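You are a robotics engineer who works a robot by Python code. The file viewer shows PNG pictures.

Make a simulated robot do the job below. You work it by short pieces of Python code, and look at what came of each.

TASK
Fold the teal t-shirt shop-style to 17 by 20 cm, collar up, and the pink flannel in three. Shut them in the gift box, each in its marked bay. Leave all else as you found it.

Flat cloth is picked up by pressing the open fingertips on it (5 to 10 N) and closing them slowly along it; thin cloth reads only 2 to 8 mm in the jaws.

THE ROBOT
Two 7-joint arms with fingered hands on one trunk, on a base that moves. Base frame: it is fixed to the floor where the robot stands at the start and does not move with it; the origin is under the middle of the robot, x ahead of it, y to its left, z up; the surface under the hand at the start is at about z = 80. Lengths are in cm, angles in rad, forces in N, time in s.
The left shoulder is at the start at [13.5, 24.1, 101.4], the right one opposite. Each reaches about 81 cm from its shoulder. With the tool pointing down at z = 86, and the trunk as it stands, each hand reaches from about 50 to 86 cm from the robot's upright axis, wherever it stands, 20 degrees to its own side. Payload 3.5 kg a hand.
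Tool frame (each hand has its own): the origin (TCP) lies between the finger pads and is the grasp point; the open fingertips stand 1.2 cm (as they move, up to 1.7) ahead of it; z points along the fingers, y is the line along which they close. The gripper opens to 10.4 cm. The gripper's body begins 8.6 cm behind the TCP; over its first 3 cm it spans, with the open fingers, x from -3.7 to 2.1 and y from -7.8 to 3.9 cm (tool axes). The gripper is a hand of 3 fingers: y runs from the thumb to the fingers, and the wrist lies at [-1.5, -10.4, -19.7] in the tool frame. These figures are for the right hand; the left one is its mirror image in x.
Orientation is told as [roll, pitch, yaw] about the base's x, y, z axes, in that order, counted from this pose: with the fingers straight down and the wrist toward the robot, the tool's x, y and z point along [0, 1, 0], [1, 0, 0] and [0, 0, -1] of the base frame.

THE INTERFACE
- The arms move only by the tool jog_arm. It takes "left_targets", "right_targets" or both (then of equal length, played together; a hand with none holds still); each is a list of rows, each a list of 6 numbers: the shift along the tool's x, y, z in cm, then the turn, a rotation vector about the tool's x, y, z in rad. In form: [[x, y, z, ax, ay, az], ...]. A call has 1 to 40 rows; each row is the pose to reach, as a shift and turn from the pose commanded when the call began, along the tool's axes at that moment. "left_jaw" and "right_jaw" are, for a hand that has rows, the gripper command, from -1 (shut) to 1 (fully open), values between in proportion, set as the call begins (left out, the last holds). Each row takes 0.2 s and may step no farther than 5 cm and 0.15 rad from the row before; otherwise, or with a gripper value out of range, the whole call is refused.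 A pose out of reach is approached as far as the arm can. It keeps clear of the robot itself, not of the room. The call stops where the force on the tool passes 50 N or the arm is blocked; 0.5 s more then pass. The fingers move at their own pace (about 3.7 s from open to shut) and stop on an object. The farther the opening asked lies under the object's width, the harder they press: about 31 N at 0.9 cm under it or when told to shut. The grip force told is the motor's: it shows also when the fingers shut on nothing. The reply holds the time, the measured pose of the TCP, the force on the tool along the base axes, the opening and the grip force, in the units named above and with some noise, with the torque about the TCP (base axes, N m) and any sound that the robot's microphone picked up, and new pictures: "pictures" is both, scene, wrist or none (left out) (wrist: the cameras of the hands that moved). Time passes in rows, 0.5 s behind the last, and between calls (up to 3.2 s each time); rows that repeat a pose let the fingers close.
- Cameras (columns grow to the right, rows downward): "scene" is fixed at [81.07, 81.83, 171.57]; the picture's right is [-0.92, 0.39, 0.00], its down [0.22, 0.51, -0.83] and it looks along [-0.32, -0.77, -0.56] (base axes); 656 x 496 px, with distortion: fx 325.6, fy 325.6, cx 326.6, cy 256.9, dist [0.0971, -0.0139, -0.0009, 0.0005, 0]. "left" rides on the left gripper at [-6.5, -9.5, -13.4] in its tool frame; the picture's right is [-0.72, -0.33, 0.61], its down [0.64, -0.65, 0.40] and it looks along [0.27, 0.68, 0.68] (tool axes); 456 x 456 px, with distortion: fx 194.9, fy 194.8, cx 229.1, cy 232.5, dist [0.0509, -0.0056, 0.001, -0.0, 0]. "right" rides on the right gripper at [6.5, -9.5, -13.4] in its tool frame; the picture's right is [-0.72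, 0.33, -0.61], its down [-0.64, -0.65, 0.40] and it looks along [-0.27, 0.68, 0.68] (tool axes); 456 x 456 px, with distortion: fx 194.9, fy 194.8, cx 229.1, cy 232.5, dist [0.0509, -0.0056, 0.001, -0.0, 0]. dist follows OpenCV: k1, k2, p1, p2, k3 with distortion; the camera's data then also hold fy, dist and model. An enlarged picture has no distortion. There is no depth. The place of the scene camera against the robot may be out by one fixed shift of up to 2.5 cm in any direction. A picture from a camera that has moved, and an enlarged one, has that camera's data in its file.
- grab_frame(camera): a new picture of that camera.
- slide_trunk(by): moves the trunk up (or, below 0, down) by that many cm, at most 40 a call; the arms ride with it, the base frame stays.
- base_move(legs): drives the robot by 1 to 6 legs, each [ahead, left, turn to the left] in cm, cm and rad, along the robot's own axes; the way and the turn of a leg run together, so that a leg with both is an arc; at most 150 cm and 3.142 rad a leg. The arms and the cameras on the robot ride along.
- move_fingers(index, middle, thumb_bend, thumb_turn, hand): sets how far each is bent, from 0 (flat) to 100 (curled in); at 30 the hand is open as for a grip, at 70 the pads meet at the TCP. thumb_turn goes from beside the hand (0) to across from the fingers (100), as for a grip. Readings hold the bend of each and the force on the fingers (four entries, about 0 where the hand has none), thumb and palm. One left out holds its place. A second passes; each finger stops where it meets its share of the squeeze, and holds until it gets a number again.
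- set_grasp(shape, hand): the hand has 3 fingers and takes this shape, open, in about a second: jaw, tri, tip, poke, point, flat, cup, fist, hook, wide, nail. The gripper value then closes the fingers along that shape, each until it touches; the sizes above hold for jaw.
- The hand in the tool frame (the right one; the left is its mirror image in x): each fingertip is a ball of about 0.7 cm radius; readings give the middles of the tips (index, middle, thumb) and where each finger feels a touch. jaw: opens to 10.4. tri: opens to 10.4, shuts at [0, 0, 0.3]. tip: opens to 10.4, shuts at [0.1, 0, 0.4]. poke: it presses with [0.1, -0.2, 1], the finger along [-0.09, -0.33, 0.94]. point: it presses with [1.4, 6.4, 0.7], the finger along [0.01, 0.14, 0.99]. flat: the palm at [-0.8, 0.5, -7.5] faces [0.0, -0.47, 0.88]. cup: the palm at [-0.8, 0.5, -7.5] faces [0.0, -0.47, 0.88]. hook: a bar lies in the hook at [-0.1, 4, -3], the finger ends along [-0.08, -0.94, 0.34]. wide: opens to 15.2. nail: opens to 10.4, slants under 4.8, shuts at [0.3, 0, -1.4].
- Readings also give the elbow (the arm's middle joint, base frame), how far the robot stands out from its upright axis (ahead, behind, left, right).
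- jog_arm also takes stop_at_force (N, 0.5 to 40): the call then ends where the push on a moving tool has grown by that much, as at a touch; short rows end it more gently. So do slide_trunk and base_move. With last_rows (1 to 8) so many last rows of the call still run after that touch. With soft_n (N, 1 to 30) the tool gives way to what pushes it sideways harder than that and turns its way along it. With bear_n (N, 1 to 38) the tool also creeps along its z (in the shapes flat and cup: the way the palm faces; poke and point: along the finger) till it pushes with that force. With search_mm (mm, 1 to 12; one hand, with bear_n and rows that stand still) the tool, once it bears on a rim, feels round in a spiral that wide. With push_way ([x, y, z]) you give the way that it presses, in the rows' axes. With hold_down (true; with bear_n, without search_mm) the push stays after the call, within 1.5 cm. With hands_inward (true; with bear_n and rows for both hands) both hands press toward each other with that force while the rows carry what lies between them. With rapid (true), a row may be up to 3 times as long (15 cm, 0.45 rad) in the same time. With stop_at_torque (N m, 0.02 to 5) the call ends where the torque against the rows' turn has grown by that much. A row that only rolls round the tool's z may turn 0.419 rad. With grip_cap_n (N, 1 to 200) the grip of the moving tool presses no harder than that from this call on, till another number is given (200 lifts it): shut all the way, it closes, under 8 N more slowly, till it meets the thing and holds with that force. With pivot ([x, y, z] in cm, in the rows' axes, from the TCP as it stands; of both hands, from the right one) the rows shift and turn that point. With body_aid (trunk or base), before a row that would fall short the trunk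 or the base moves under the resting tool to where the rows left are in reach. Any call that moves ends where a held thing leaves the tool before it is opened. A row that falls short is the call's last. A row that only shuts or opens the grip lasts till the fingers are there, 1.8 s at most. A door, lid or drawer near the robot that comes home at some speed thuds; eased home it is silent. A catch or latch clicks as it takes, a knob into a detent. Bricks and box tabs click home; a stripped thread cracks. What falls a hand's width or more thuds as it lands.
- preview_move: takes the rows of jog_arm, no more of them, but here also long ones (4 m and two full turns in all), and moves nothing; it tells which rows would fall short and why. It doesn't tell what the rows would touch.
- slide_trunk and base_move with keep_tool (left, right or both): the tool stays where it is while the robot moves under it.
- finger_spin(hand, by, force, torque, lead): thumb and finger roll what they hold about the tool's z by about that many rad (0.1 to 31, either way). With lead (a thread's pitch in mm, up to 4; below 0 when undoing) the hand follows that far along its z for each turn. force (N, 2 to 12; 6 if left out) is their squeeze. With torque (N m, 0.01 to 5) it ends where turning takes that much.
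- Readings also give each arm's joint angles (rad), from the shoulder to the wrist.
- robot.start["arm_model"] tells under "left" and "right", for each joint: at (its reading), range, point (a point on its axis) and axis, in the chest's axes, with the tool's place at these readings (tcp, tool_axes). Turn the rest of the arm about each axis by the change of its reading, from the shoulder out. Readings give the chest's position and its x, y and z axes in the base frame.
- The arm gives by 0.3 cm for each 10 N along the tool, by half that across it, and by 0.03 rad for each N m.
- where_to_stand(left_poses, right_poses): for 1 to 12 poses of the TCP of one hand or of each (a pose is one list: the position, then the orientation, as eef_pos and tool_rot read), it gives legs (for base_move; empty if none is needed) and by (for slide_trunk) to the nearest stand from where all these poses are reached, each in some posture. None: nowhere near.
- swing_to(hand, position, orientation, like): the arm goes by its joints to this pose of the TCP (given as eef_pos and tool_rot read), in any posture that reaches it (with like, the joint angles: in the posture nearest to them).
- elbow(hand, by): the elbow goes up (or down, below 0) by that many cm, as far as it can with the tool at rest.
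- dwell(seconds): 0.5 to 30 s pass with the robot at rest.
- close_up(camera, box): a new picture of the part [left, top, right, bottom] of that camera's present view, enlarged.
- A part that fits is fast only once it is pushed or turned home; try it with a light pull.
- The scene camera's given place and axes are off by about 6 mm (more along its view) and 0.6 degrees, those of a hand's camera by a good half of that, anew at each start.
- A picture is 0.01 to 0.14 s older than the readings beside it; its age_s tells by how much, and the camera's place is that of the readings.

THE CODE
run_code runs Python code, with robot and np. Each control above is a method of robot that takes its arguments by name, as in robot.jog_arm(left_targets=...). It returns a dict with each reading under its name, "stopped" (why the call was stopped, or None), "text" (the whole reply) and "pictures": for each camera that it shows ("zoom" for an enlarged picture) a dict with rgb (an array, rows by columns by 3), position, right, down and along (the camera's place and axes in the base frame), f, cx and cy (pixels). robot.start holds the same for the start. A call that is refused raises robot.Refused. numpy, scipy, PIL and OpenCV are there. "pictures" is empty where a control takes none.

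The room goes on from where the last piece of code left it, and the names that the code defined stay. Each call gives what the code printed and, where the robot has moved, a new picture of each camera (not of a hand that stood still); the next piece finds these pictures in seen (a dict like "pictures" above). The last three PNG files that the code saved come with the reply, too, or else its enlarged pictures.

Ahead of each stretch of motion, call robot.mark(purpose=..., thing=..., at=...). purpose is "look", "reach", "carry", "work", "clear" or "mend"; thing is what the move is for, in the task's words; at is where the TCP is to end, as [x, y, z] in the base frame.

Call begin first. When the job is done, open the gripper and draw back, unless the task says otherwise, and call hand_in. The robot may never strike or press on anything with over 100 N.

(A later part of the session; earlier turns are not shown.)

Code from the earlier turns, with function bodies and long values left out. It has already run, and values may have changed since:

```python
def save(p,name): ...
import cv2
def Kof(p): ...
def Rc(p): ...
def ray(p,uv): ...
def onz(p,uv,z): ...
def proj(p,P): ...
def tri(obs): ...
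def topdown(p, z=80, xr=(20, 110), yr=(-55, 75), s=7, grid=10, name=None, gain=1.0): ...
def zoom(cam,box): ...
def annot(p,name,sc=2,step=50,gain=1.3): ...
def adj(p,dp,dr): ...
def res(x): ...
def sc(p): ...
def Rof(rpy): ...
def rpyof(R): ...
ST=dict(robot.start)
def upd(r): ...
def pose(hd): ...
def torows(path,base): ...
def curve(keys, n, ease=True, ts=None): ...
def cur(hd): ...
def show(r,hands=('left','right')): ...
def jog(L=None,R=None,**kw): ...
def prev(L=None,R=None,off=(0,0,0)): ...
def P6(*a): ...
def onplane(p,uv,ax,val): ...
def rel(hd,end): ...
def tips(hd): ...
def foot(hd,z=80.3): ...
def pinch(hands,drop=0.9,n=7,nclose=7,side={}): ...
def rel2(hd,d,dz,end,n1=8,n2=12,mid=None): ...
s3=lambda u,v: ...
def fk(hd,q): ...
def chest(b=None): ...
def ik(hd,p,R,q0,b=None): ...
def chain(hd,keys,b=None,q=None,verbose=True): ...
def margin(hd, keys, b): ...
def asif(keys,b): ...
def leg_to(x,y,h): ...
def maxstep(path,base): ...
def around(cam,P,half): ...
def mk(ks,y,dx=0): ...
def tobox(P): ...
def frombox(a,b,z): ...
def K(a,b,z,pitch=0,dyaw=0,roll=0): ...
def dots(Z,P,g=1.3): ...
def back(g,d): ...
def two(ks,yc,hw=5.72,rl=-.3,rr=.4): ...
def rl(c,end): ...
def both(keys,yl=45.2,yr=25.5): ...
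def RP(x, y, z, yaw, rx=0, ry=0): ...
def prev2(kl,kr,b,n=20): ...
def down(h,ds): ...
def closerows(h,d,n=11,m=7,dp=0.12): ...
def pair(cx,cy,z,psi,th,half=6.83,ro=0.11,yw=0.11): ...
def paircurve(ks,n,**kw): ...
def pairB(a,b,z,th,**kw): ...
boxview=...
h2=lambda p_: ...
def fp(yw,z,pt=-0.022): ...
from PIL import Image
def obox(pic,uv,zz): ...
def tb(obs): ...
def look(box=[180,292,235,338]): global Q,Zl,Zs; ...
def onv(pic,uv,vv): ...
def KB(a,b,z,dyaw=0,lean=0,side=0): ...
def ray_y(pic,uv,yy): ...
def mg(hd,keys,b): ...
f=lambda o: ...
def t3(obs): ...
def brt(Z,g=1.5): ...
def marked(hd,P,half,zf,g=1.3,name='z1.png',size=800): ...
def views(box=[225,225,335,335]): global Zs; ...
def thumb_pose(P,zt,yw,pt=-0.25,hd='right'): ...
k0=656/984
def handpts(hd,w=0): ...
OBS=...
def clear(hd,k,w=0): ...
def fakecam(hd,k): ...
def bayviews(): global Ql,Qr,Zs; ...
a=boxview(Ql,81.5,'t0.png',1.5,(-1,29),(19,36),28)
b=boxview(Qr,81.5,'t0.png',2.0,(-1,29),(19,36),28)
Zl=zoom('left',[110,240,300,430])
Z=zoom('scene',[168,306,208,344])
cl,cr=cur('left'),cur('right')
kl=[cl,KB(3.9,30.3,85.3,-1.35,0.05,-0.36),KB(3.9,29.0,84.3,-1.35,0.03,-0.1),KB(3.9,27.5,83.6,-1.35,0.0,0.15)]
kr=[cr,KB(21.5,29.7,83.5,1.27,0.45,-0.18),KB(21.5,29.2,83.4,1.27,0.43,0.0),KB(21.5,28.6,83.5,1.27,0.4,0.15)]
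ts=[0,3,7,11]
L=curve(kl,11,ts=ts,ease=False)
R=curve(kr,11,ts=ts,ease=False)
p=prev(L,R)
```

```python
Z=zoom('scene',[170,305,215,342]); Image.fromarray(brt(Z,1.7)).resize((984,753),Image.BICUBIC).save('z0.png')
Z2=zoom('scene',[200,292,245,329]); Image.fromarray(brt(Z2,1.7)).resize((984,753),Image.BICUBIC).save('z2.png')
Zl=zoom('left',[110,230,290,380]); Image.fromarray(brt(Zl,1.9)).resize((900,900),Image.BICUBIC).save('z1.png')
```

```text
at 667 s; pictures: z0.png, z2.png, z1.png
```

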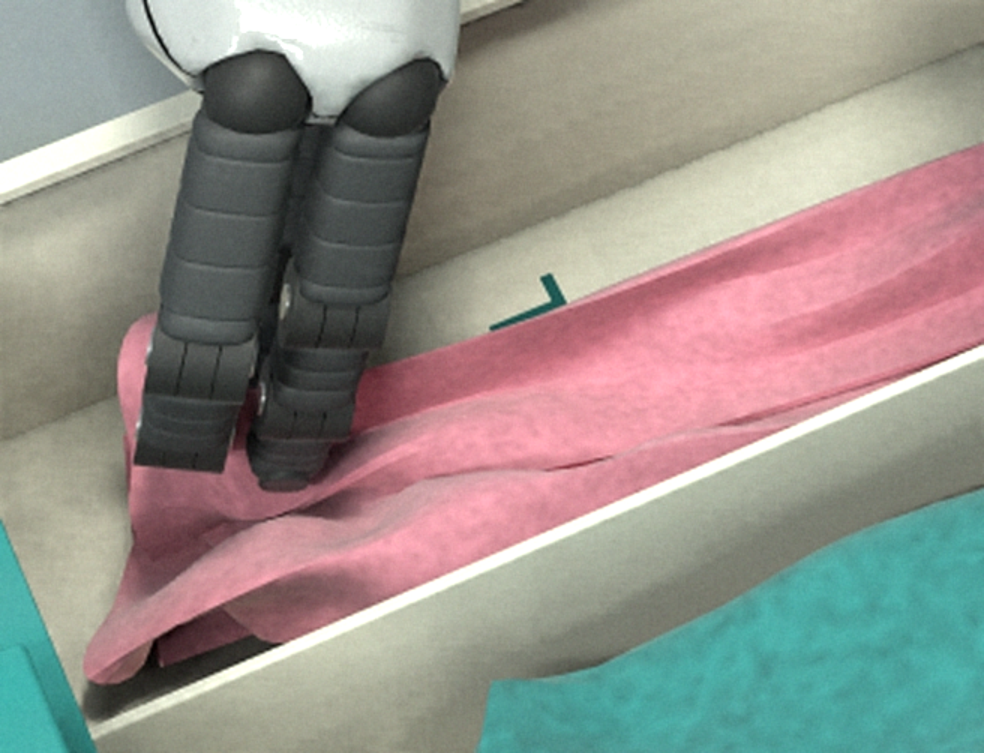

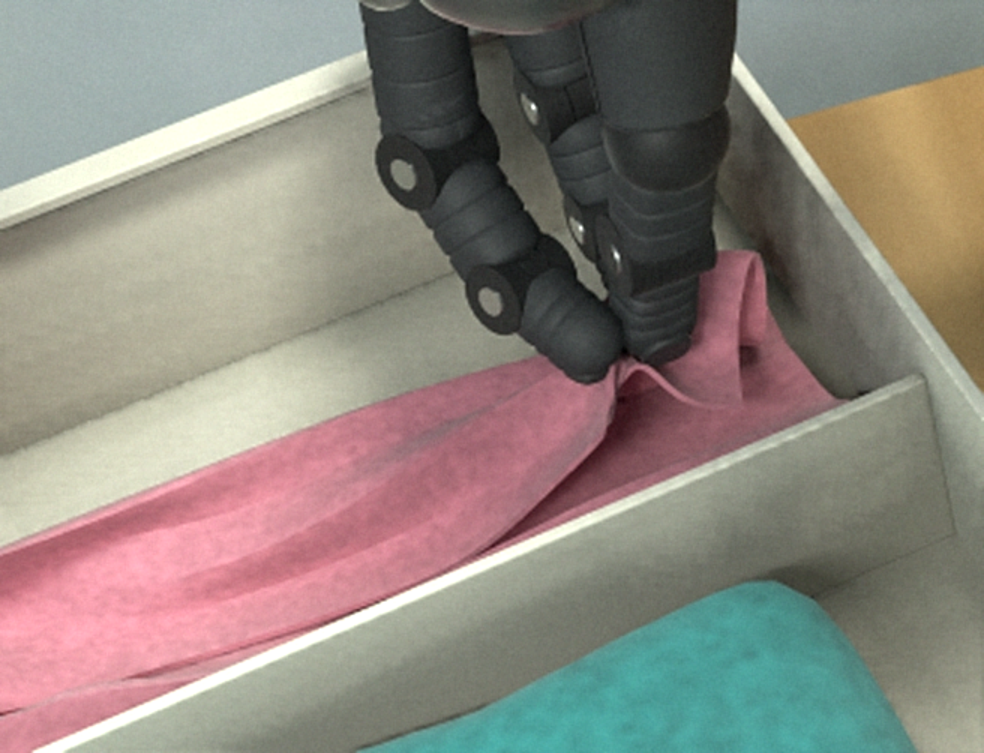

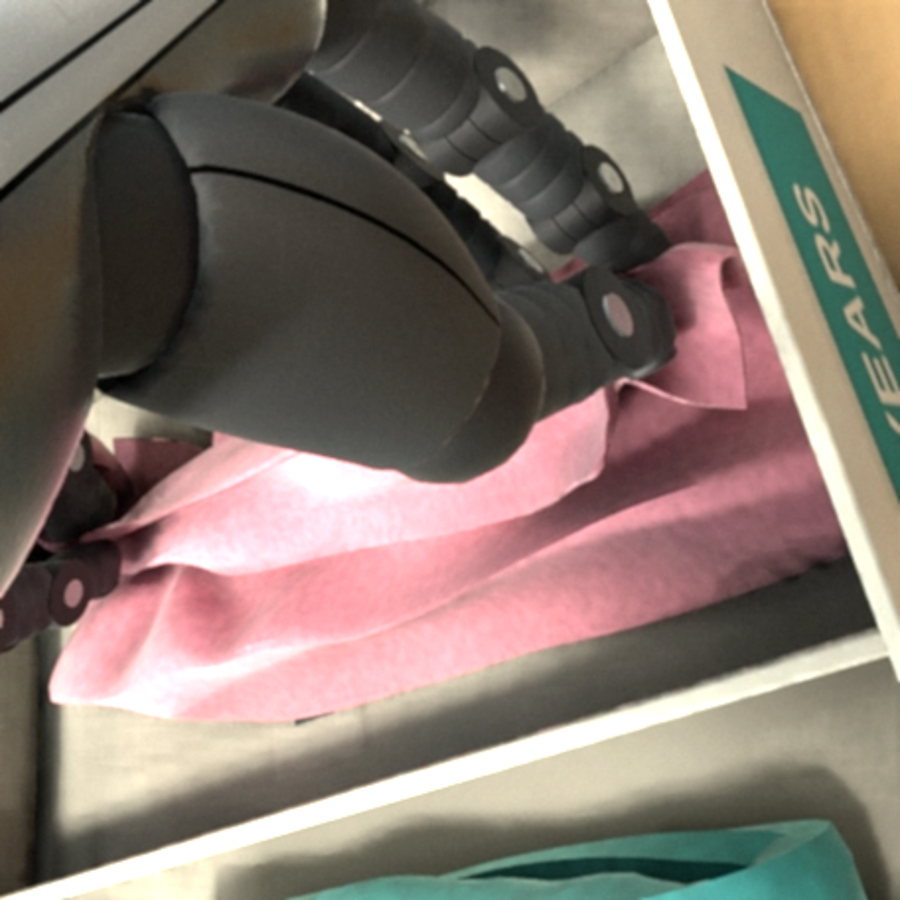

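```python
def overlay(Zp,pts,name,g,size):
    im=np.array(Image.fromarray(brt(Zp,g)).resize(size,Image.BICUBIC)); sx=size[0]/Zp['rgb'].shape[1]
    for P_,(a_,b_) in zip(pts,proj(Zp,np.array([frombox(*q) for q in pts]))):
        cv2.circle(im,(int(a_*sx),int(b_*sx)),3,(0,255,0),-1); cv2.putText(im,f'{P_[1]:g},{P_[2]:g}',(int(a_*sx)+4,int(b_*sx)),0,.45,(0,255,0))
    Image.fromarray(im).save(name)
pts=[(a_,v_,z_) for a_ in (2,12) for v_,z_ in ((23,81),(25,81),(28,81),(31,81),(33.7,80.4),(28,84))]
overlay(sc(Z2),pts,'z2.png',1.7,(984,753)); overlay(Zl,[(a_+2,v_,z_) for a_,v_,z_ in pts]+[(22,31,81),(22,23,81)],'z1.png',1.6,(900,900))
Zr=zoom('right',[0,40,260,300]); overlay(Zr,[(a_,v_,z_) for a_ in (10,16) for v_,z_ in ((23,81),(25,81.5),(28,83.5),(31,81.3))],'z0.png',2.4,(900,900))
```

```text
at 667 s; pictures: z2.png, z1.png, z0.png
```

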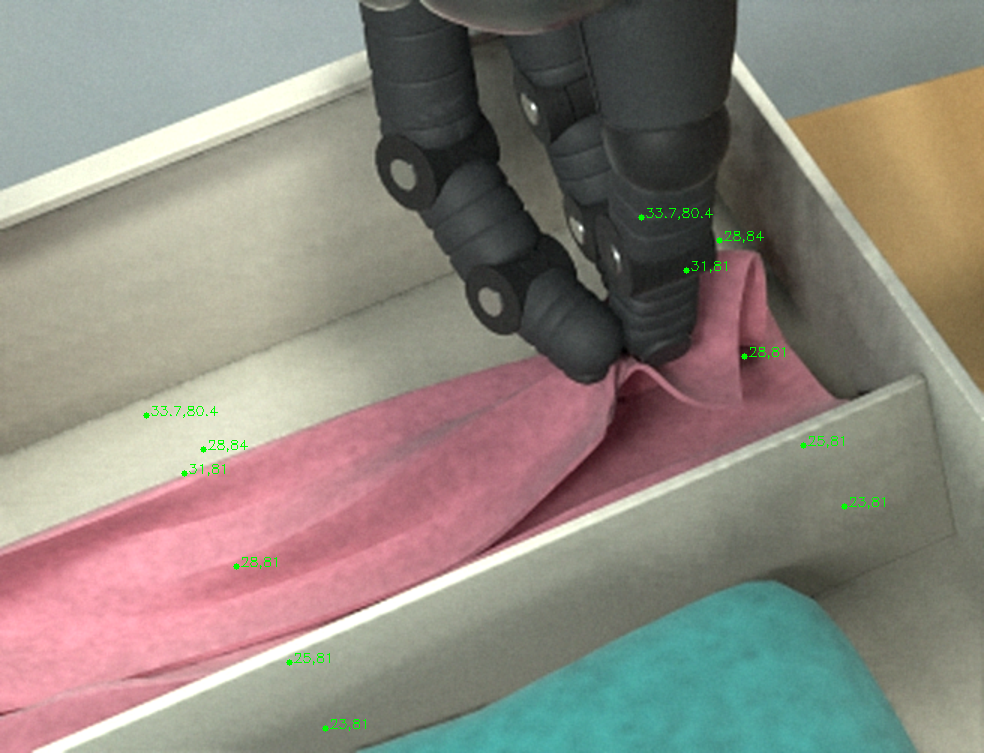

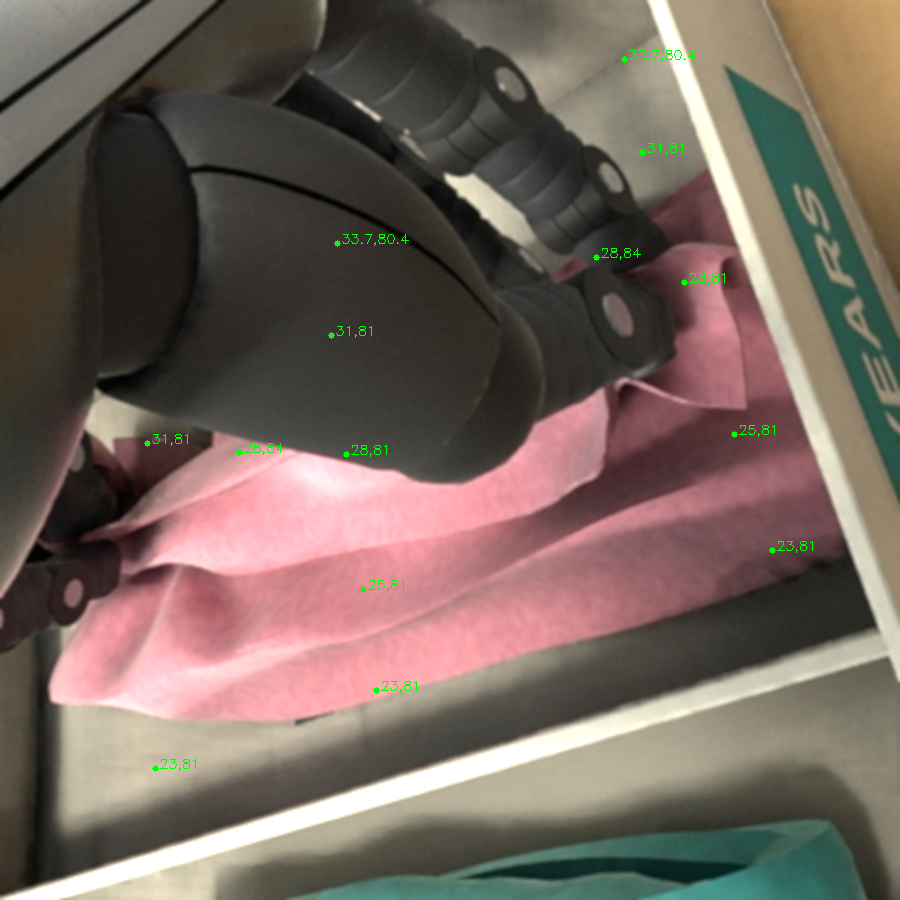

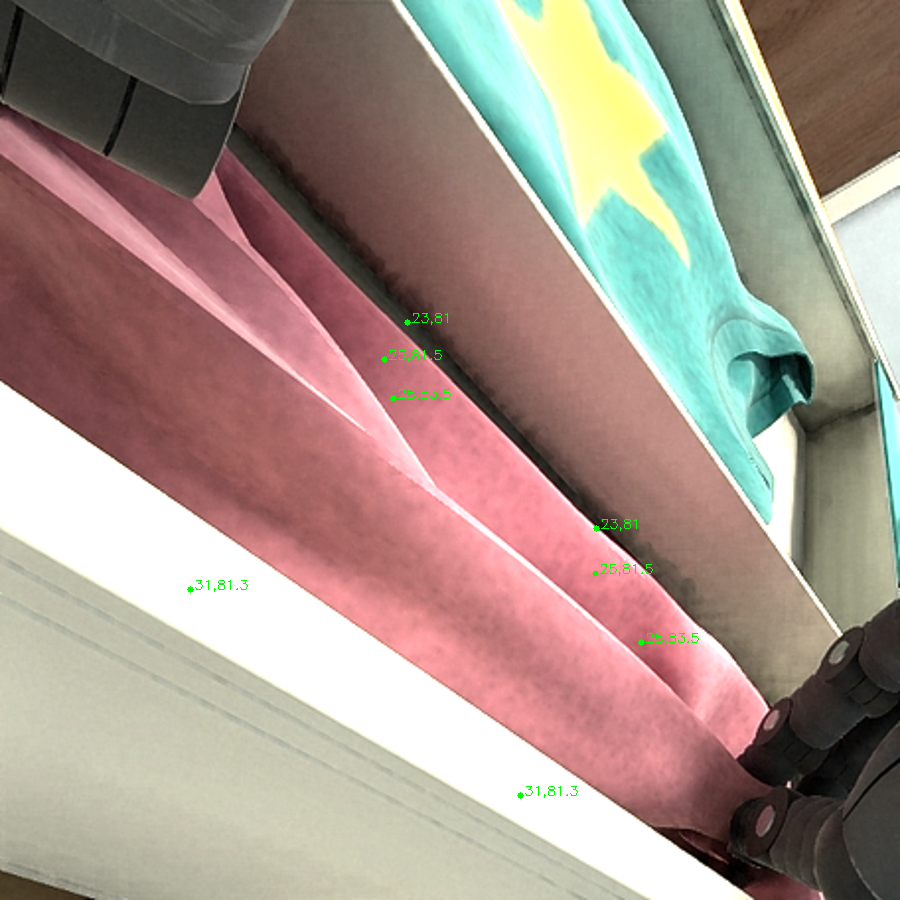

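```python
cl,cr=cur('left'),cur('right')
kl=[cl,KB(3.8,27.0,83.3,-1.35,0,0.15),KB(3.6,25.6,83.3,-1.35,0,0.1),KB(3.6,25.0,84.6,-1.35,0,0.05),KB(3.4,25.0,88,-1.3,0.05,0),KB(2.5,24,93,-1.25,0.15,0)]
kr=[cr,KB(21.5,27.9,83.3,1.27,0.4,0.2),KB(21.6,26.1,83.4,1.27,0.4,0.27),KB(21.6,25.7,84.8,1.27,0.4,0.25),KB(21.4,26.5,88,1.25,0.4,0.1),KB(21,28,93,1.2,0.42,0)]
ts=[0,3,7,10,13,17]
L=curve(kl,17,ts=ts,ease=False);R=curve(kr,17,ts=ts,ease=False)
cR=[clear('right',x,min(1.8,0.5*i)) for i,x in enumerate(R)]; cL=[clear('left',x,min(1.8,0.5*i)) for i,x in enumerate(L)]; print(cR,'\n',cL)
p=prev(L,R)
if 'every row' in p['text'] and min(c[1] for c in cR)>0.25 and min(c[1] for c in cL)>0.25:
    robot.mark(purpose='clear',thing='pink flannel',at=[float(x) for x in frombox(21,28,93)])
    r=jog(L,R,left_jaw=-0.65,right_jaw=-0.65); bayviews()
```

```text
[('rail', 0.7, 81.8), ('rail', 0.6, 81.8), ('rail', 0.6, 81.9), ('rail', 0.7, 81.8), ('rail', 0.8, 81.8), ('rail', 1.0, 81.8), ('rail', 1.2, 81.8), ('div', 1.4, 82.1), ('div', 1.3, 82.6), ('div', 1.4, 83.3), ('bar', 1.7, 84.1), ('bar', 1.9, 85.3), ('bar', 2.6, 86.6), ('bar', 3.6, 87.7), ('bar', 4.7, 88.9), ('rail', 5.8, 90.2), ('rail', 6.7, 91.5)] 
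 [('rail', 1.7, 82.3), ('rail', 1.7, 82.1), ('rail', 1.7, 82.0), ('front', 1.8, 82.0), ('front', 1.7, 82.0), ('div', 1.3, 82.0), ('div', 1.0, 82.0), ('div', 0.7, 82.3), ('div', 0.7, 82.8), ('div', 0.7, 83.4), ('div', 1.3, 84.3), ('front', 1.7, 85.6), ('front', 2.2, 86.8), ('front', 3.1, 88.0), ('front', 4.2, 89.2), ('front', 5.3, 90.5), ('front', 6.5, 91.7)]
right hand would fall short: row 2, 3, 4, 5, 6, 7, 8, 9, 10, 11 (row 2: the arm is stretched; short by 0.4 cm and 0.052 rad; another posture of the arm reaches the last pose; with body_aid the robot looks for a place from which the rows are in reach)
left fingertips at the last pose, as now bent (base frame): [[77.7, -16.1, 92.4], [78.7, -14.3, 93.2], [77.5, -14.9, 92.7]]
right fingertips at the last pose, as now bent (base frame): [[96.4, -14.5, 92.5], [97.8, -15.0, 93.3], [96.7, -15.7, 92.7]]
at 667 s; pictures: scene
```

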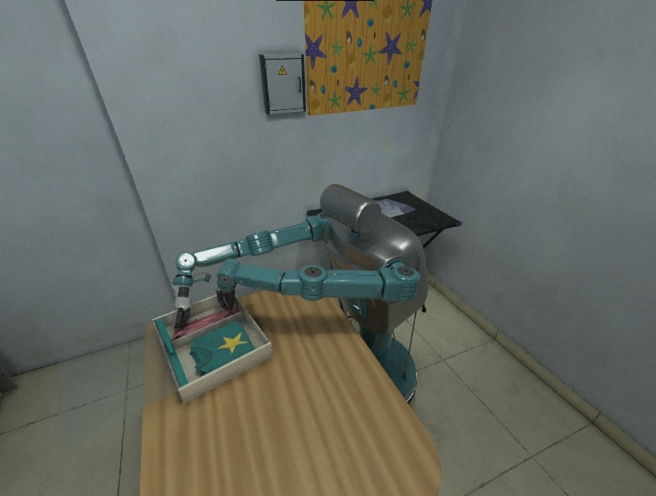

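```python
kr=[cr,KB(21.4,27.9,83.3,1.2,0.43,0.12),KB(21.4,26.3,83.4,1.12,0.46,0.12),KB(21.4,26.0,84.8,1.1,0.46,0.1),KB(21.2,26.7,88,1.1,0.46,0.05),KB(20.5,28,93,1.1,0.46,0)]
R=curve(kr,17,ts=ts,ease=False)
cR=[clear('right',x,min(1.8,0.5*i)) for i,x in enumerate(R)]; print(cR)
p=prev(L,R)
if 'every row' in p['text'] and min(c[1] for c in cR)>0.25:
    robot.mark(purpose='clear',thing='pink flannel',at=[float(x) for x in frombox(20.5,28,93)])
    r=jog(L,R,left_jaw=-0.65,right_jaw=-0.65); bayviews()
```

```text
[('rail', 0.9, 81.8), ('rail', 0.9, 81.8), ('rail', 1.0, 81.8), ('rail', 1.2, 81.8), ('rail', 1.4, 81.8), ('right', 0.9, 81.8), ('right', 0.7, 81.9), ('right', 0.9, 82.1), ('div', 1.5, 82.6), ('div', 1.6, 83.3), ('bar', 1.8, 84.2), ('bar', 2.2, 85.3), ('bar', 2.9, 86.5), ('bar', 3.8, 87.7), ('rail', 4.9, 88.9), ('rail', 5.7, 90.2), ('rail', 6.6, 91.5)]
every row is in reach
left fingertips at the last pose, as now bent (base frame): [[77.7, -16.1, 92.4], [78.7, -14.3, 93.2], [77.5, -14.9, 92.7]]
right fingertips at the last pose, as now bent (base frame): [[96.0, -14.5, 92.5], [97.3, -15.2, 93.3], [96.2, -15.8, 92.7]]
t 672.0 stopped None
  left [ 77.83 -15.13  93.  ] [ 0.147 -0.047 -1.04 ] F [ 0.  -0.6 -0.1] w 1.89 g 0.0 ff [0.1, 0.0, 0.0, 0.1, 0.0, 0.0]
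  right [ 96.2  -15.36  92.95] [-0.414 -0.209  1.353] F [-0.6  0.7  0. ] w 1.89 g 0.1 ff [0.0, 0.0, 0.1, 0.1, 0.0, 0.1]
[ 2.5 24.  93. ] [20.4 28.1 93. ]
at 672 s; pictures: scene, right, left, z0.png, left.png, right.png
```

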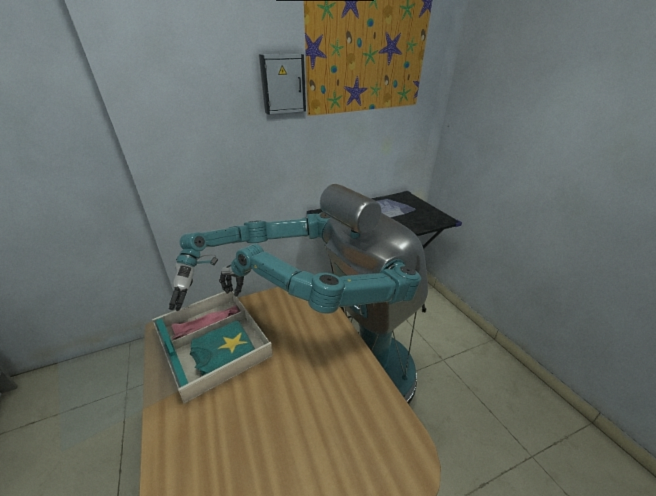

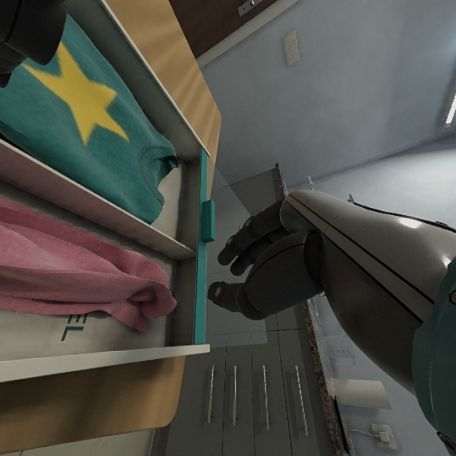

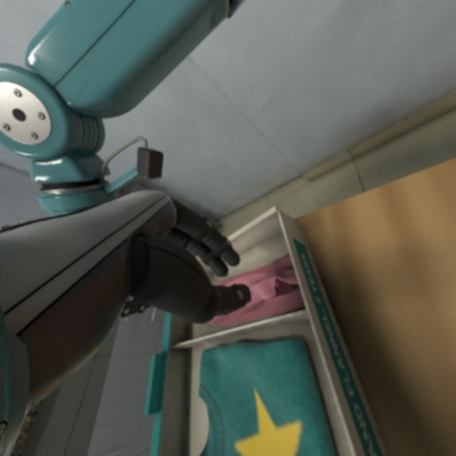

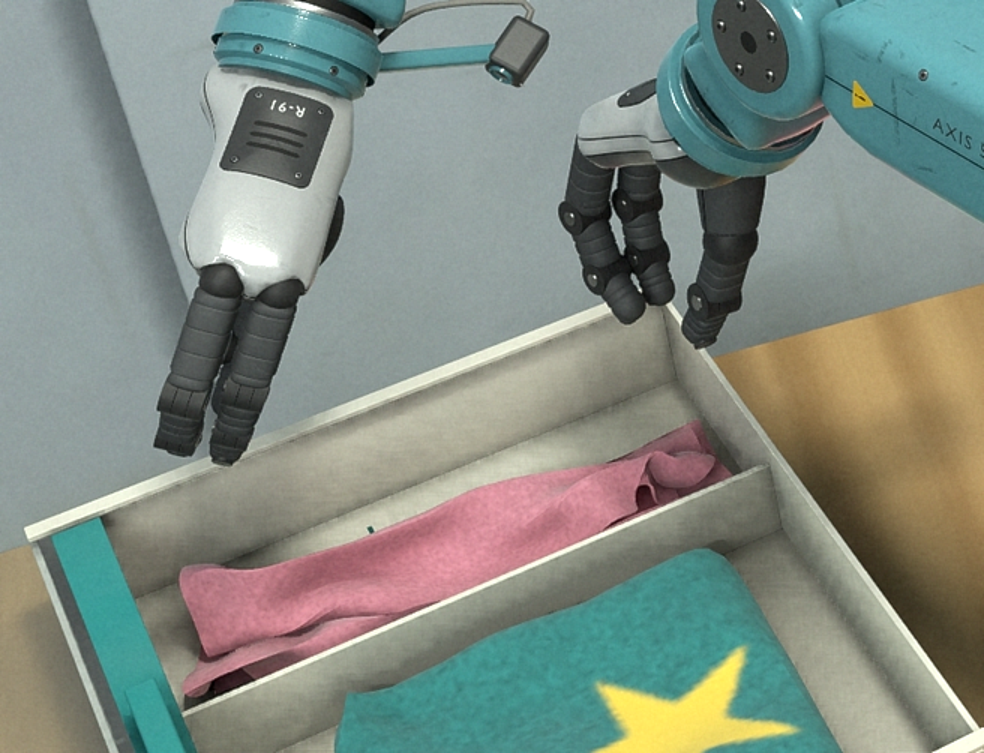

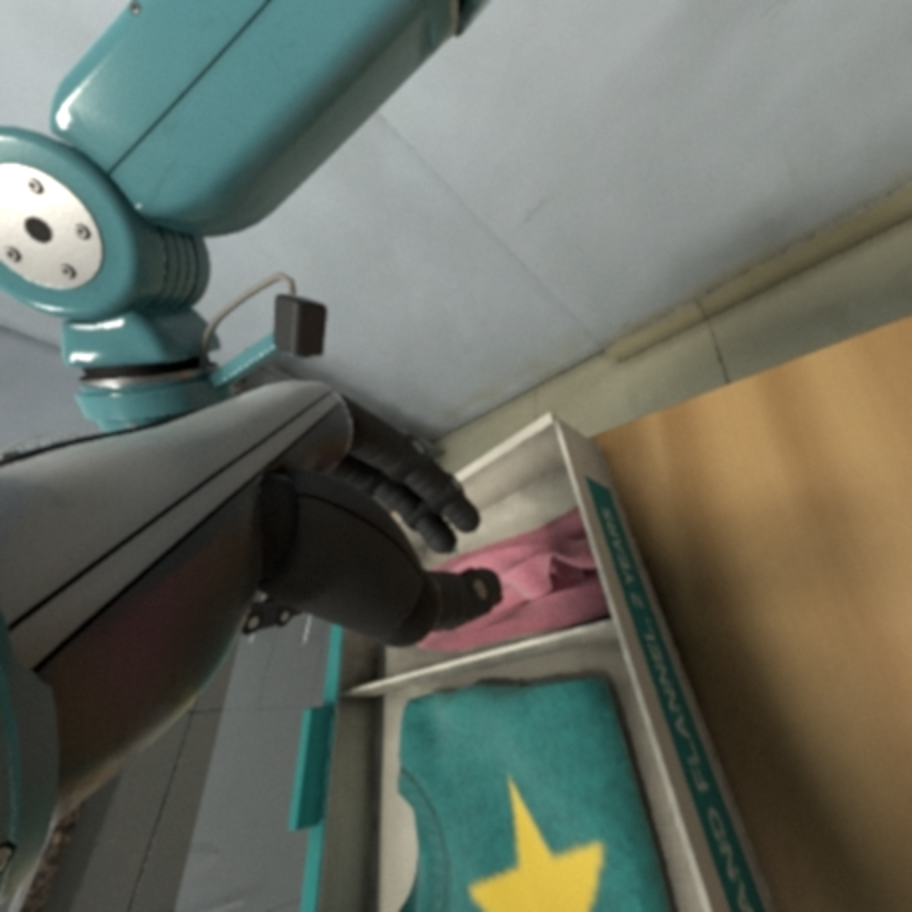

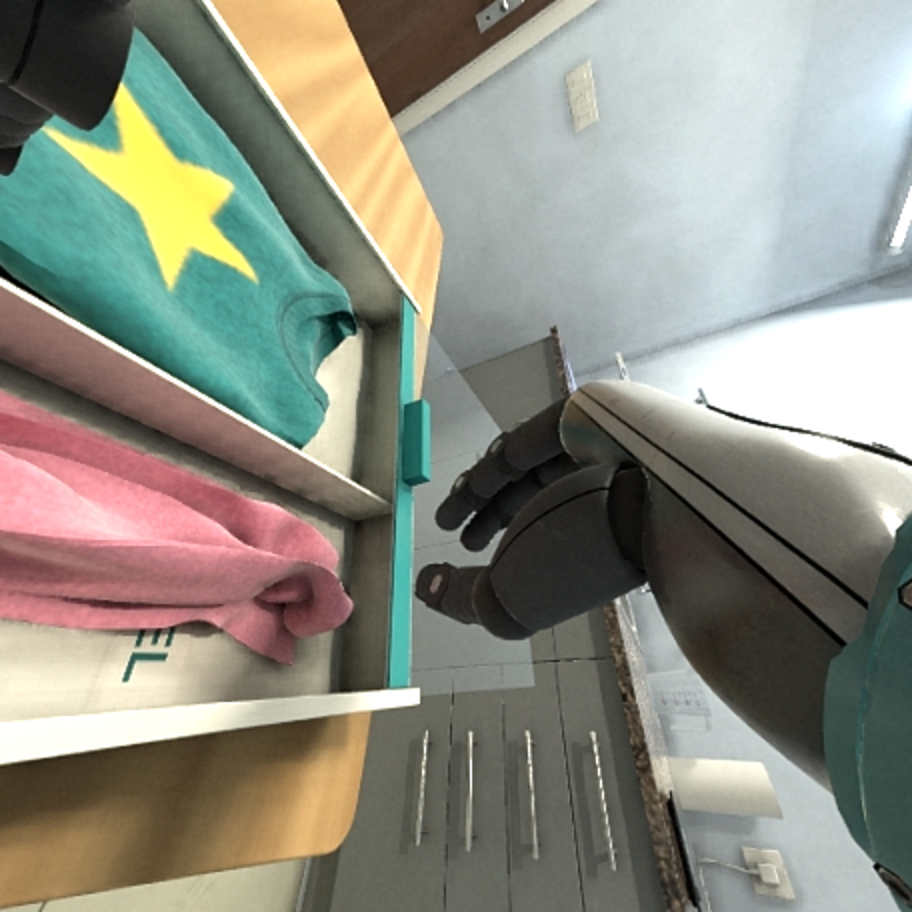

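```python
boxview(Qr,81.3,'t1.png',1.9,(6,29),(19,36),38)
Zr=zoom('right',[0,170,200,370]); Image.fromarray(brt(Zr,2.0)).resize((912,912),Image.BICUBIC).save('z2.png')
Zl=zoom('left',[200,235,320,345]); Image.fromarray(brt(Zl,1.7)).resize((912,912),Image.BICUBIC).save('z1.png')
```

```text
at 672 s; pictures: t1.png, z2.png, z1.png
```

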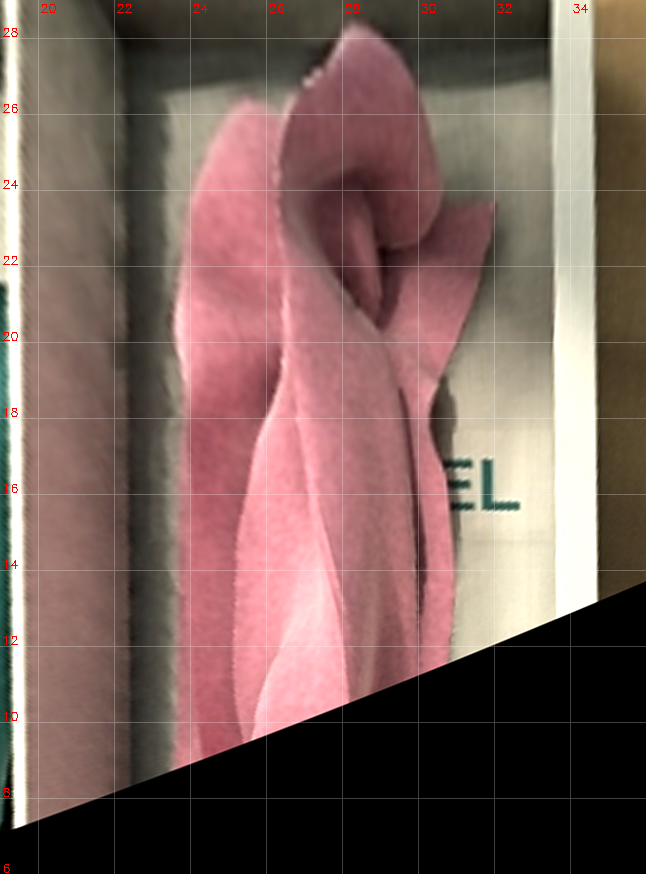

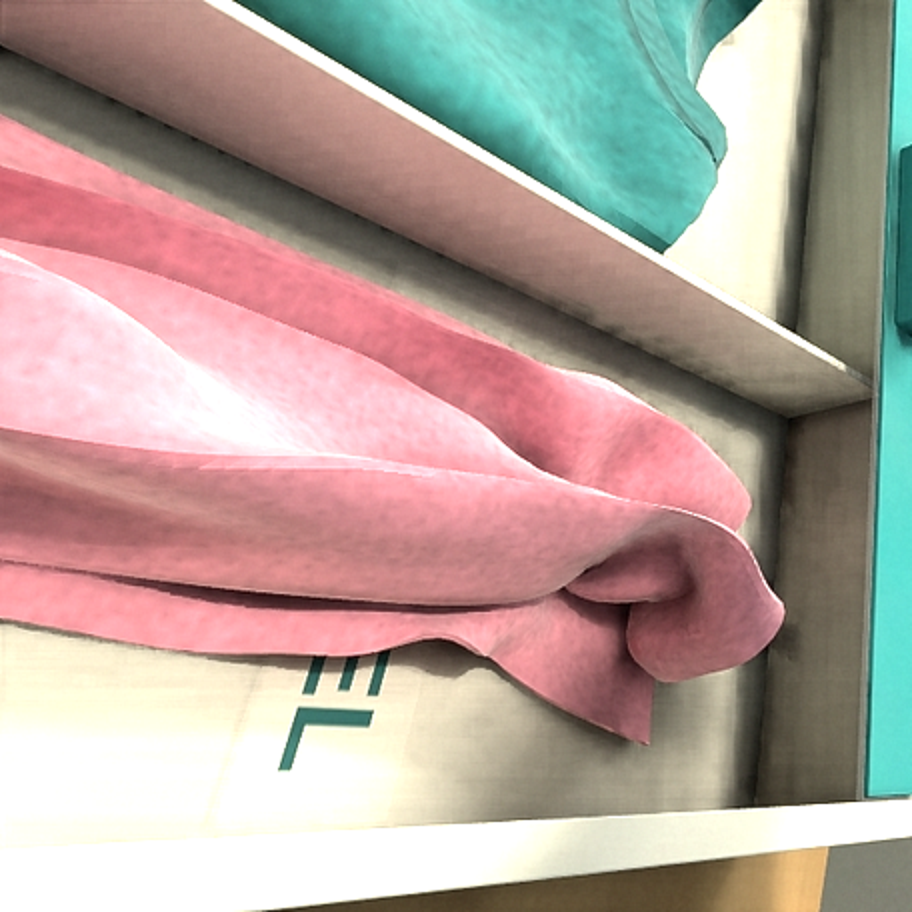

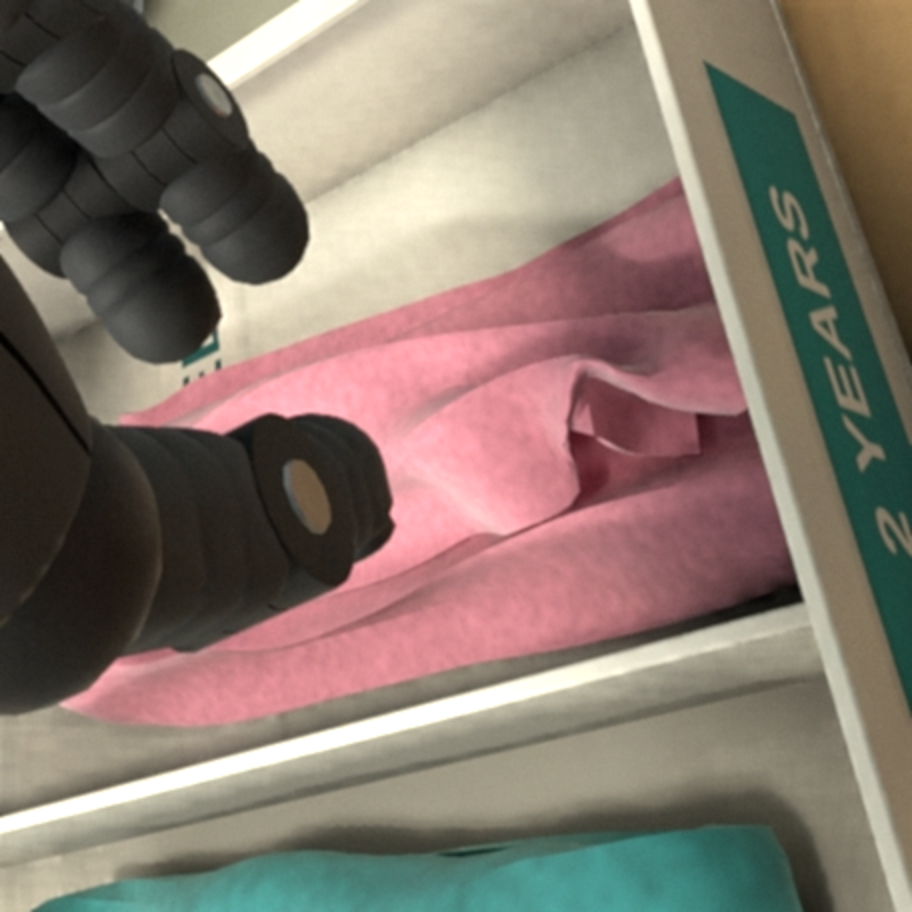

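```python
Z=zoom('scene',[168,310,210,342]); Image.fromarray(brt(Z,1.6)).resize((984,753),Image.BICUBIC).save('z0.png')
Z2=zoom('scene',[205,296,245,327]); Image.fromarray(brt(Z2,1.6)).resize((984,753),Image.BICUBIC).save('z3.png')
```

```text
at 672 s; pictures: z0.png, z3.png
```

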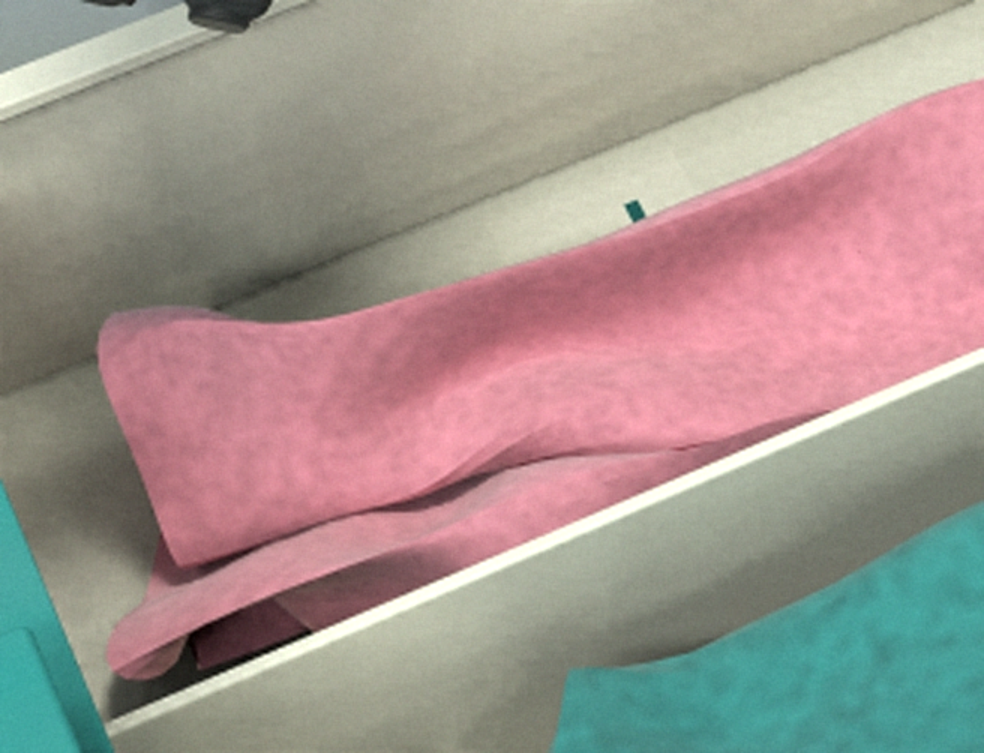

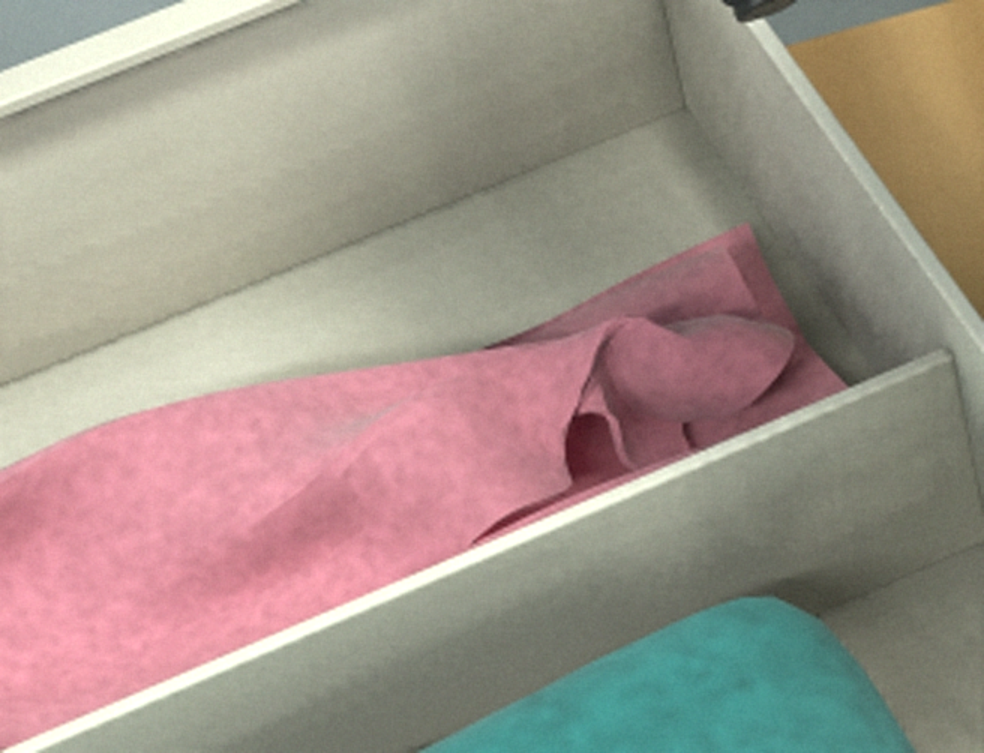

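```python
def rays(pic,uvs):
    p1=np.array(onz(pic,uvs,80.0)); C=np.array(pic['position'],float); d=p1-C; return C,d/np.linalg.norm(d,axis=1,keepdims=True)
def dens(c,n=200):
    c=np.array(c,float); s=np.r_[0,np.cumsum(np.linalg.norm(np.diff(c,axis=0),axis=1))]; t=np.linspace(0,s[-1],n); return np.c_[np.interp(t,s,c[:,0]),np.interp(t,s,c[:,1])]
def match(picA,ptsA,curves):
    CA,DA=rays(picA,ptsA); out=[]
    CB=None;DB=[]
    for picB,cv in curves: CB,d=rays(picB,dens(cv)); DB.append(d)
    DB=np.vstack(DB)
    for d in DA:
        n=np.cross(d,DB); n/=np.linalg.norm(n,axis=1,keepdims=True); e=np.abs(n@(CB-CA)); j=e.argmin()
        t=np.linalg.lstsq(np.c_[d,-DB[j]],CB-CA,rcond=None)[0]; out.append(np.round(tobox(CA+t[0]*d),1).tolist()+[round(float(e[j]),2)])
    return out
Sa,Sb=sc(Z),sc(Z2); h=0.5
A=lambda c,k:[(x*k,y*k) for x,y in c]
edge=[(Sa,A([(178,567),(300,530),(430,490),(520,465),(700,445),(830,412)],k0)),(Sb,A([(470,543),(500,518),(570,485)],k0))]
crest=[(Sa,A([(100,345),(120,312),(160,308),(290,322),(450,285),(640,222),(800,152),(984,80)],k0)),(Sb,A([(0,468),(130,412),(300,378),(480,350),(620,318)],k0))]
print('edge',match(Zr,A([(0,240),(100,255),(200,290),(350,352),(450,410),(530,470)],h),edge))
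print('crest',match(Zr,A([(0,428),(150,450),(300,456),(450,468),(600,495),(700,515),(750,550),(783,605)],h),crest))
print('crest2',match(Zr,A([(0,250),(100,305),(200,385)],h),crest))
print('mid ridge',match(Zr,A([(0,165),(200,222),(400,315),(560,368),(680,425),(750,500)],h),[(Sa,A([(108,650),(150,595),(330,520),(430,510),(520,468),(700,450)],k0))]))
kk=456/912
print('near: ear',tb([(Sb,(692*k0,448*k0)),(Zl,(698*kk,452*kk))]),'peak',tb([(Sb,(615*k0,320*k0)),(Zl,(578*kk,358*kk))]),'edge kink',tb([(Sb,(570*k0,485*k0)),(Zl,(578*kk,495*kk))]),'flap tip',tb([(Sb,(745*k0,410*k0)),(Zl,(742*kk,412*kk))]))
print('near corners',obox(Sb,(749*k0,224*k0),80.6),obox(Sb,(730*k0,250*k0),81.1),obox(Sb,(793*k0,335*k0),82))
print('far: C3',obox(Sa,(178*k0,567*k0),82),obox(Sa,(178*k0,567*k0),82.5),'tip',tb([(Sa,(110*k0,650*k0)),(Zr,(750*h,505*h))]))
```

```text
edge [[9.2, 25.7, 81.6, 1.87], [10.2, 25.6, 82.2, 2.81], [12.1, 24.8, 80.4, 2.86], [14.6, 25.2, 81.1, 0.31], [16.8, 25.7, 81.2, 0.02], [18.9, 26.5, 81.4, 0.0]]
crest [[9.8, 28.8, 83.2, 0.01], [11.3, 28.7, 83.6, 0.01], [13.1, 28.3, 83.9, 0.01], [15.4, 28.0, 84.1, 0.02], [18.4, 27.7, 84.4, 0.0], [20.8, 27.7, 84.9, 0.0], [22.3, 28.2, 85.2, 0.0], [23.7, 29.3, 85.2, 0.04]]
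crest2 [[8.7, 26.9, 84.4, 0.01], [9.8, 27.2, 84.4, 0.01], [11.3, 27.8, 84.2, 0.01]]
mid ridge [[9.0, 24.0, 80.6, 8.0], [11.6, 23.7, 80.8, 5.54], [15.1, 24.2, 81.4, 1.96], [18.1, 24.6, 82.7, 0.02], [21.5, 25.0, 83.2, 0.01], [25.5, 25.7, 82.1, 0.07]]
near: ear (array([ 3.7, 24.8, 81.6]), array([0.2, 0.2])) peak (array([ 4.2, 26.2, 83.7]), array([0.09, 0.09])) edge kink (array([ 5.8, 24.5, 82.2]), array([0.15, 0.15])) flap tip (array([ 2.7, 25.2, 81.7]), array([0.17, 0.17]))
near corners [ 0.8 30.7 80.6] [ 1.4 29.7 81.1] [ 1.6 26.2 82. ]
far: C3 [24.2 26.9 82. ] [24.2 26.3 82.5] tip (array([25.5, 25.8, 82. ]), array([0.09, 0.09]))
at 672 s; pictures: none, as the robot has not moved
```

```python
def handpts(hd,w=0):
    sx=1 if hd=='right' else -1; P=[]
    def seg(pts,xc,hw,sg):
        pts=np.array(pts,float)
        for i in range(len(pts)-1):
            for t in np.linspace(0,1,5):
                y,h=pts[i]*(1-t)+pts[i+1]*t; y=y+sg*w/2*np.clip(1-h/9,0,1)
                for dx,dy in ((0,0),(hw*.7,.2),(-hw*.7,.2),(hw,.8),(-hw,.8)): P.append([sx*(xc+dx),y-sg*dy,-h])
    for xc in (0.6,-1.1): seg([(0.7,-1.1),(2.1,-0.4),(3.0,1.2),(3.8,2.7),(3.9,4.9),(3.9,7.2)],xc,0.95,1)
    seg([(-0.7,-1.0),(-1.7,-0.2),(-2.6,1.0),(-2.9,2.2),(-3.8,5)],0,1.05,-1)
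    seg([(-3.8,5),(-5.8,7.5),(-7.8,10)],-0.3,2.0,-1)
    for dx in (-1.8,1.8):
        for dy in (-1.8,1.8):
            for dz in (-1.8,1.8): P.append([sx*(6.5+dx),-9.5+dy,-13.4+dz])
    return np.array(P)
def pw(hd): return [float(x) for x in Rof(cur(hd)[3:]).T@np.array([0,0,-1.])]
for a_,dy,ln in [(15.5,1.45,0.15),(15.5,1.4,0.25),(10,1.45,0.05),(20.5,1.3,0.35),(20.5,1.2,0.35),(22.5,1.1,0.45),(22.5,0.9,0.4)]:
    k=KB(a_,27.8,81.7,dy,ln); print(a_,dy,ln,clear('right',k,3.8),mg('right',[k],ST['robot x, y, heading']))
```

```text
15.5 1.45 0.15 ('rail', 0.7, 80.4) (0.0, 57.8, 0.42)
15.5 1.4 0.25 ('rail', 0.7, 80.3) (0.0, 55.4, 0.8)
10 1.45 0.05 ('div', 0.8, 80.5) (0.0, 54.3, 0.63)
20.5 1.3 0.35 ('rail', 0.5, 80.2) (0.0, 57.5, 0.49)
20.5 1.2 0.35 ('rail', 0.6, 80.2) (0.0, 56.6, 0.65)
22.5 1.1 0.45 ('rail', 0.3, 80.0) (0.0, 56.0, 0.73)
22.5 0.9 0.4 ('bar', 0.0, 80.0) (0.0, 55.0, 0.82)
at 672 s; pictures: none, as the robot has not moved
```

```python
import inspect
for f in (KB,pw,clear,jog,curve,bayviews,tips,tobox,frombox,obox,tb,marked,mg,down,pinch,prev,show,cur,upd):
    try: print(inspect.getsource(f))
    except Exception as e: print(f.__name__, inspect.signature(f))
print(tobox(cur('left')[0]),tobox(cur('right')[0]))
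bayviews()
```

```text
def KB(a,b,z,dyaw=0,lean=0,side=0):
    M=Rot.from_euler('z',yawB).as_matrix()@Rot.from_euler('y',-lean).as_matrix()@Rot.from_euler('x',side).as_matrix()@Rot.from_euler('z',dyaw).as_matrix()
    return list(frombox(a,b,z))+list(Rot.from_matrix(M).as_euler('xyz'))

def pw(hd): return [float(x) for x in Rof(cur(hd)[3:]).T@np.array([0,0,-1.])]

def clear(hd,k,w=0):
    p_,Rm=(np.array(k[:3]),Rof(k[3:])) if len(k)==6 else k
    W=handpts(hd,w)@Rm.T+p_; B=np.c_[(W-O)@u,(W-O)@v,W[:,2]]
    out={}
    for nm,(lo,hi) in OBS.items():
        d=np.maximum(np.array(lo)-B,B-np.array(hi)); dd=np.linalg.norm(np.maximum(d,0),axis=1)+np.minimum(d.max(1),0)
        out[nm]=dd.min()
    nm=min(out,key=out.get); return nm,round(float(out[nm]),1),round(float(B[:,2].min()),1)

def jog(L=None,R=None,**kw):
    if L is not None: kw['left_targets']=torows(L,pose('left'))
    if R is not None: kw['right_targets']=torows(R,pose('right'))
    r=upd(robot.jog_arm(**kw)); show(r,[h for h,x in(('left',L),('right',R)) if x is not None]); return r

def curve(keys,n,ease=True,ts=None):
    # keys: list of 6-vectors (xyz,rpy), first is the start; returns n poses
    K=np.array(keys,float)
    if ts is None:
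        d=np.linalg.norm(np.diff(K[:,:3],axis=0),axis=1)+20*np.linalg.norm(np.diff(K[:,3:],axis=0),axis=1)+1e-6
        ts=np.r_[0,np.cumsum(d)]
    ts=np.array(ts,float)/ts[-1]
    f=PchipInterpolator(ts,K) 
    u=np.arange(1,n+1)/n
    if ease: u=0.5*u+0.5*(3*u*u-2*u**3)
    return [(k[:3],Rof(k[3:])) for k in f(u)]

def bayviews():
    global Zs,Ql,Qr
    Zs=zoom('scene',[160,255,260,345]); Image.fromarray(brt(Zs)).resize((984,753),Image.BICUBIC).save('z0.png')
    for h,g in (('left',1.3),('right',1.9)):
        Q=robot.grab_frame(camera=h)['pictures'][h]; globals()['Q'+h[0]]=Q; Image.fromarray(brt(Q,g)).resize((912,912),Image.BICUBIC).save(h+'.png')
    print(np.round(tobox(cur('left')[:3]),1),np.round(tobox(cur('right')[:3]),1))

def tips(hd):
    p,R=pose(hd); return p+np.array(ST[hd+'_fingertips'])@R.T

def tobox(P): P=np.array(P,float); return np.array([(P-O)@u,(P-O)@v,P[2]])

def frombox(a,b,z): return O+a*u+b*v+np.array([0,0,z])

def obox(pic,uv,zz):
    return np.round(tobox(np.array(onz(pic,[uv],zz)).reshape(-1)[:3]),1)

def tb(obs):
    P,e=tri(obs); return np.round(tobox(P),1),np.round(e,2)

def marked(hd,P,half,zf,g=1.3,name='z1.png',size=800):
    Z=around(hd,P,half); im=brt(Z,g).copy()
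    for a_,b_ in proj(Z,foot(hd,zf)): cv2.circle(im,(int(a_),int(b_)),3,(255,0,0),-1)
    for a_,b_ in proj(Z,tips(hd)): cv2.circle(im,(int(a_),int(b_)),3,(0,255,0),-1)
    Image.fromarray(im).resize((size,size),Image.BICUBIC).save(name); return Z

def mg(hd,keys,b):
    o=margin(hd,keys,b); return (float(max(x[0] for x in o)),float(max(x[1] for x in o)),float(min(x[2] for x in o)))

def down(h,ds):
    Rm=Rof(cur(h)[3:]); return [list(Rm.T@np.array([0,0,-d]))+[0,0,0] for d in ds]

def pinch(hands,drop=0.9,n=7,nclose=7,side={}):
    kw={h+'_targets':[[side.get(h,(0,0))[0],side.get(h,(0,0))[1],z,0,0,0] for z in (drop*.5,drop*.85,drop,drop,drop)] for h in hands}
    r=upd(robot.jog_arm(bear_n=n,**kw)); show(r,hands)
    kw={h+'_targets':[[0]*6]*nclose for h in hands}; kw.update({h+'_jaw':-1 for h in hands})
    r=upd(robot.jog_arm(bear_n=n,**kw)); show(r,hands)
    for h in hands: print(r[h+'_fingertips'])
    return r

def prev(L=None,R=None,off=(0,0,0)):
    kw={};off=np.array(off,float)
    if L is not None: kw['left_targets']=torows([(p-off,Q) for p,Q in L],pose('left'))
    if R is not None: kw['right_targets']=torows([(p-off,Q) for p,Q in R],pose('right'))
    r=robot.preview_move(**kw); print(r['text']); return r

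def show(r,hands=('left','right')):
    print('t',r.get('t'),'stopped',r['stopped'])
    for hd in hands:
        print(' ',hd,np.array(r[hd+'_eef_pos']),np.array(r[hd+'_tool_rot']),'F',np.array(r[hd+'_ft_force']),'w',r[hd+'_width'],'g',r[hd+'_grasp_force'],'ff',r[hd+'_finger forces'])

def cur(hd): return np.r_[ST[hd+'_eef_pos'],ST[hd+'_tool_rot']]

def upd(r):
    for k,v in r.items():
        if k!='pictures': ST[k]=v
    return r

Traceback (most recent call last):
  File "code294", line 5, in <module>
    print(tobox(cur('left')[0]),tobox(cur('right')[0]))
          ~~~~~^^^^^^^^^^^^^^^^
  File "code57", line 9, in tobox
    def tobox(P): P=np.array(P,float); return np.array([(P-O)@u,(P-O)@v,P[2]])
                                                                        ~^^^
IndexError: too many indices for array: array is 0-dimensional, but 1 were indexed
at 672 s; pictures: none, as the robot has not moved
```

```python
bayviews()
print(OBS)
```

```text
[ 2.5 24.  93. ] [20.4 28.1 93. ]
{'front': ([0, 0, 80], [0.5, 34.2, 85.3]), 'right': ([0, 33.7, 80], [28.7, 34.2, 86.25]), 'rail': ([0, 33.1, 85.0], [28.7, 34.2, 86.25]), 'div': ([0, 21.5, 80], [28.7, 21.9, 84.2]), 'bar': ([25.7, 0.5, 85.2], [55, 33.7, 86.0]), 'handle': ([26, 13.7, 86], [27.5, 20.7, 87.3]), 'shirt': ([3.5, 1.8, 80], [22.8, 20.2, 83.4])}
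at 672 s; pictures: z0.png, left.png, right.png
```

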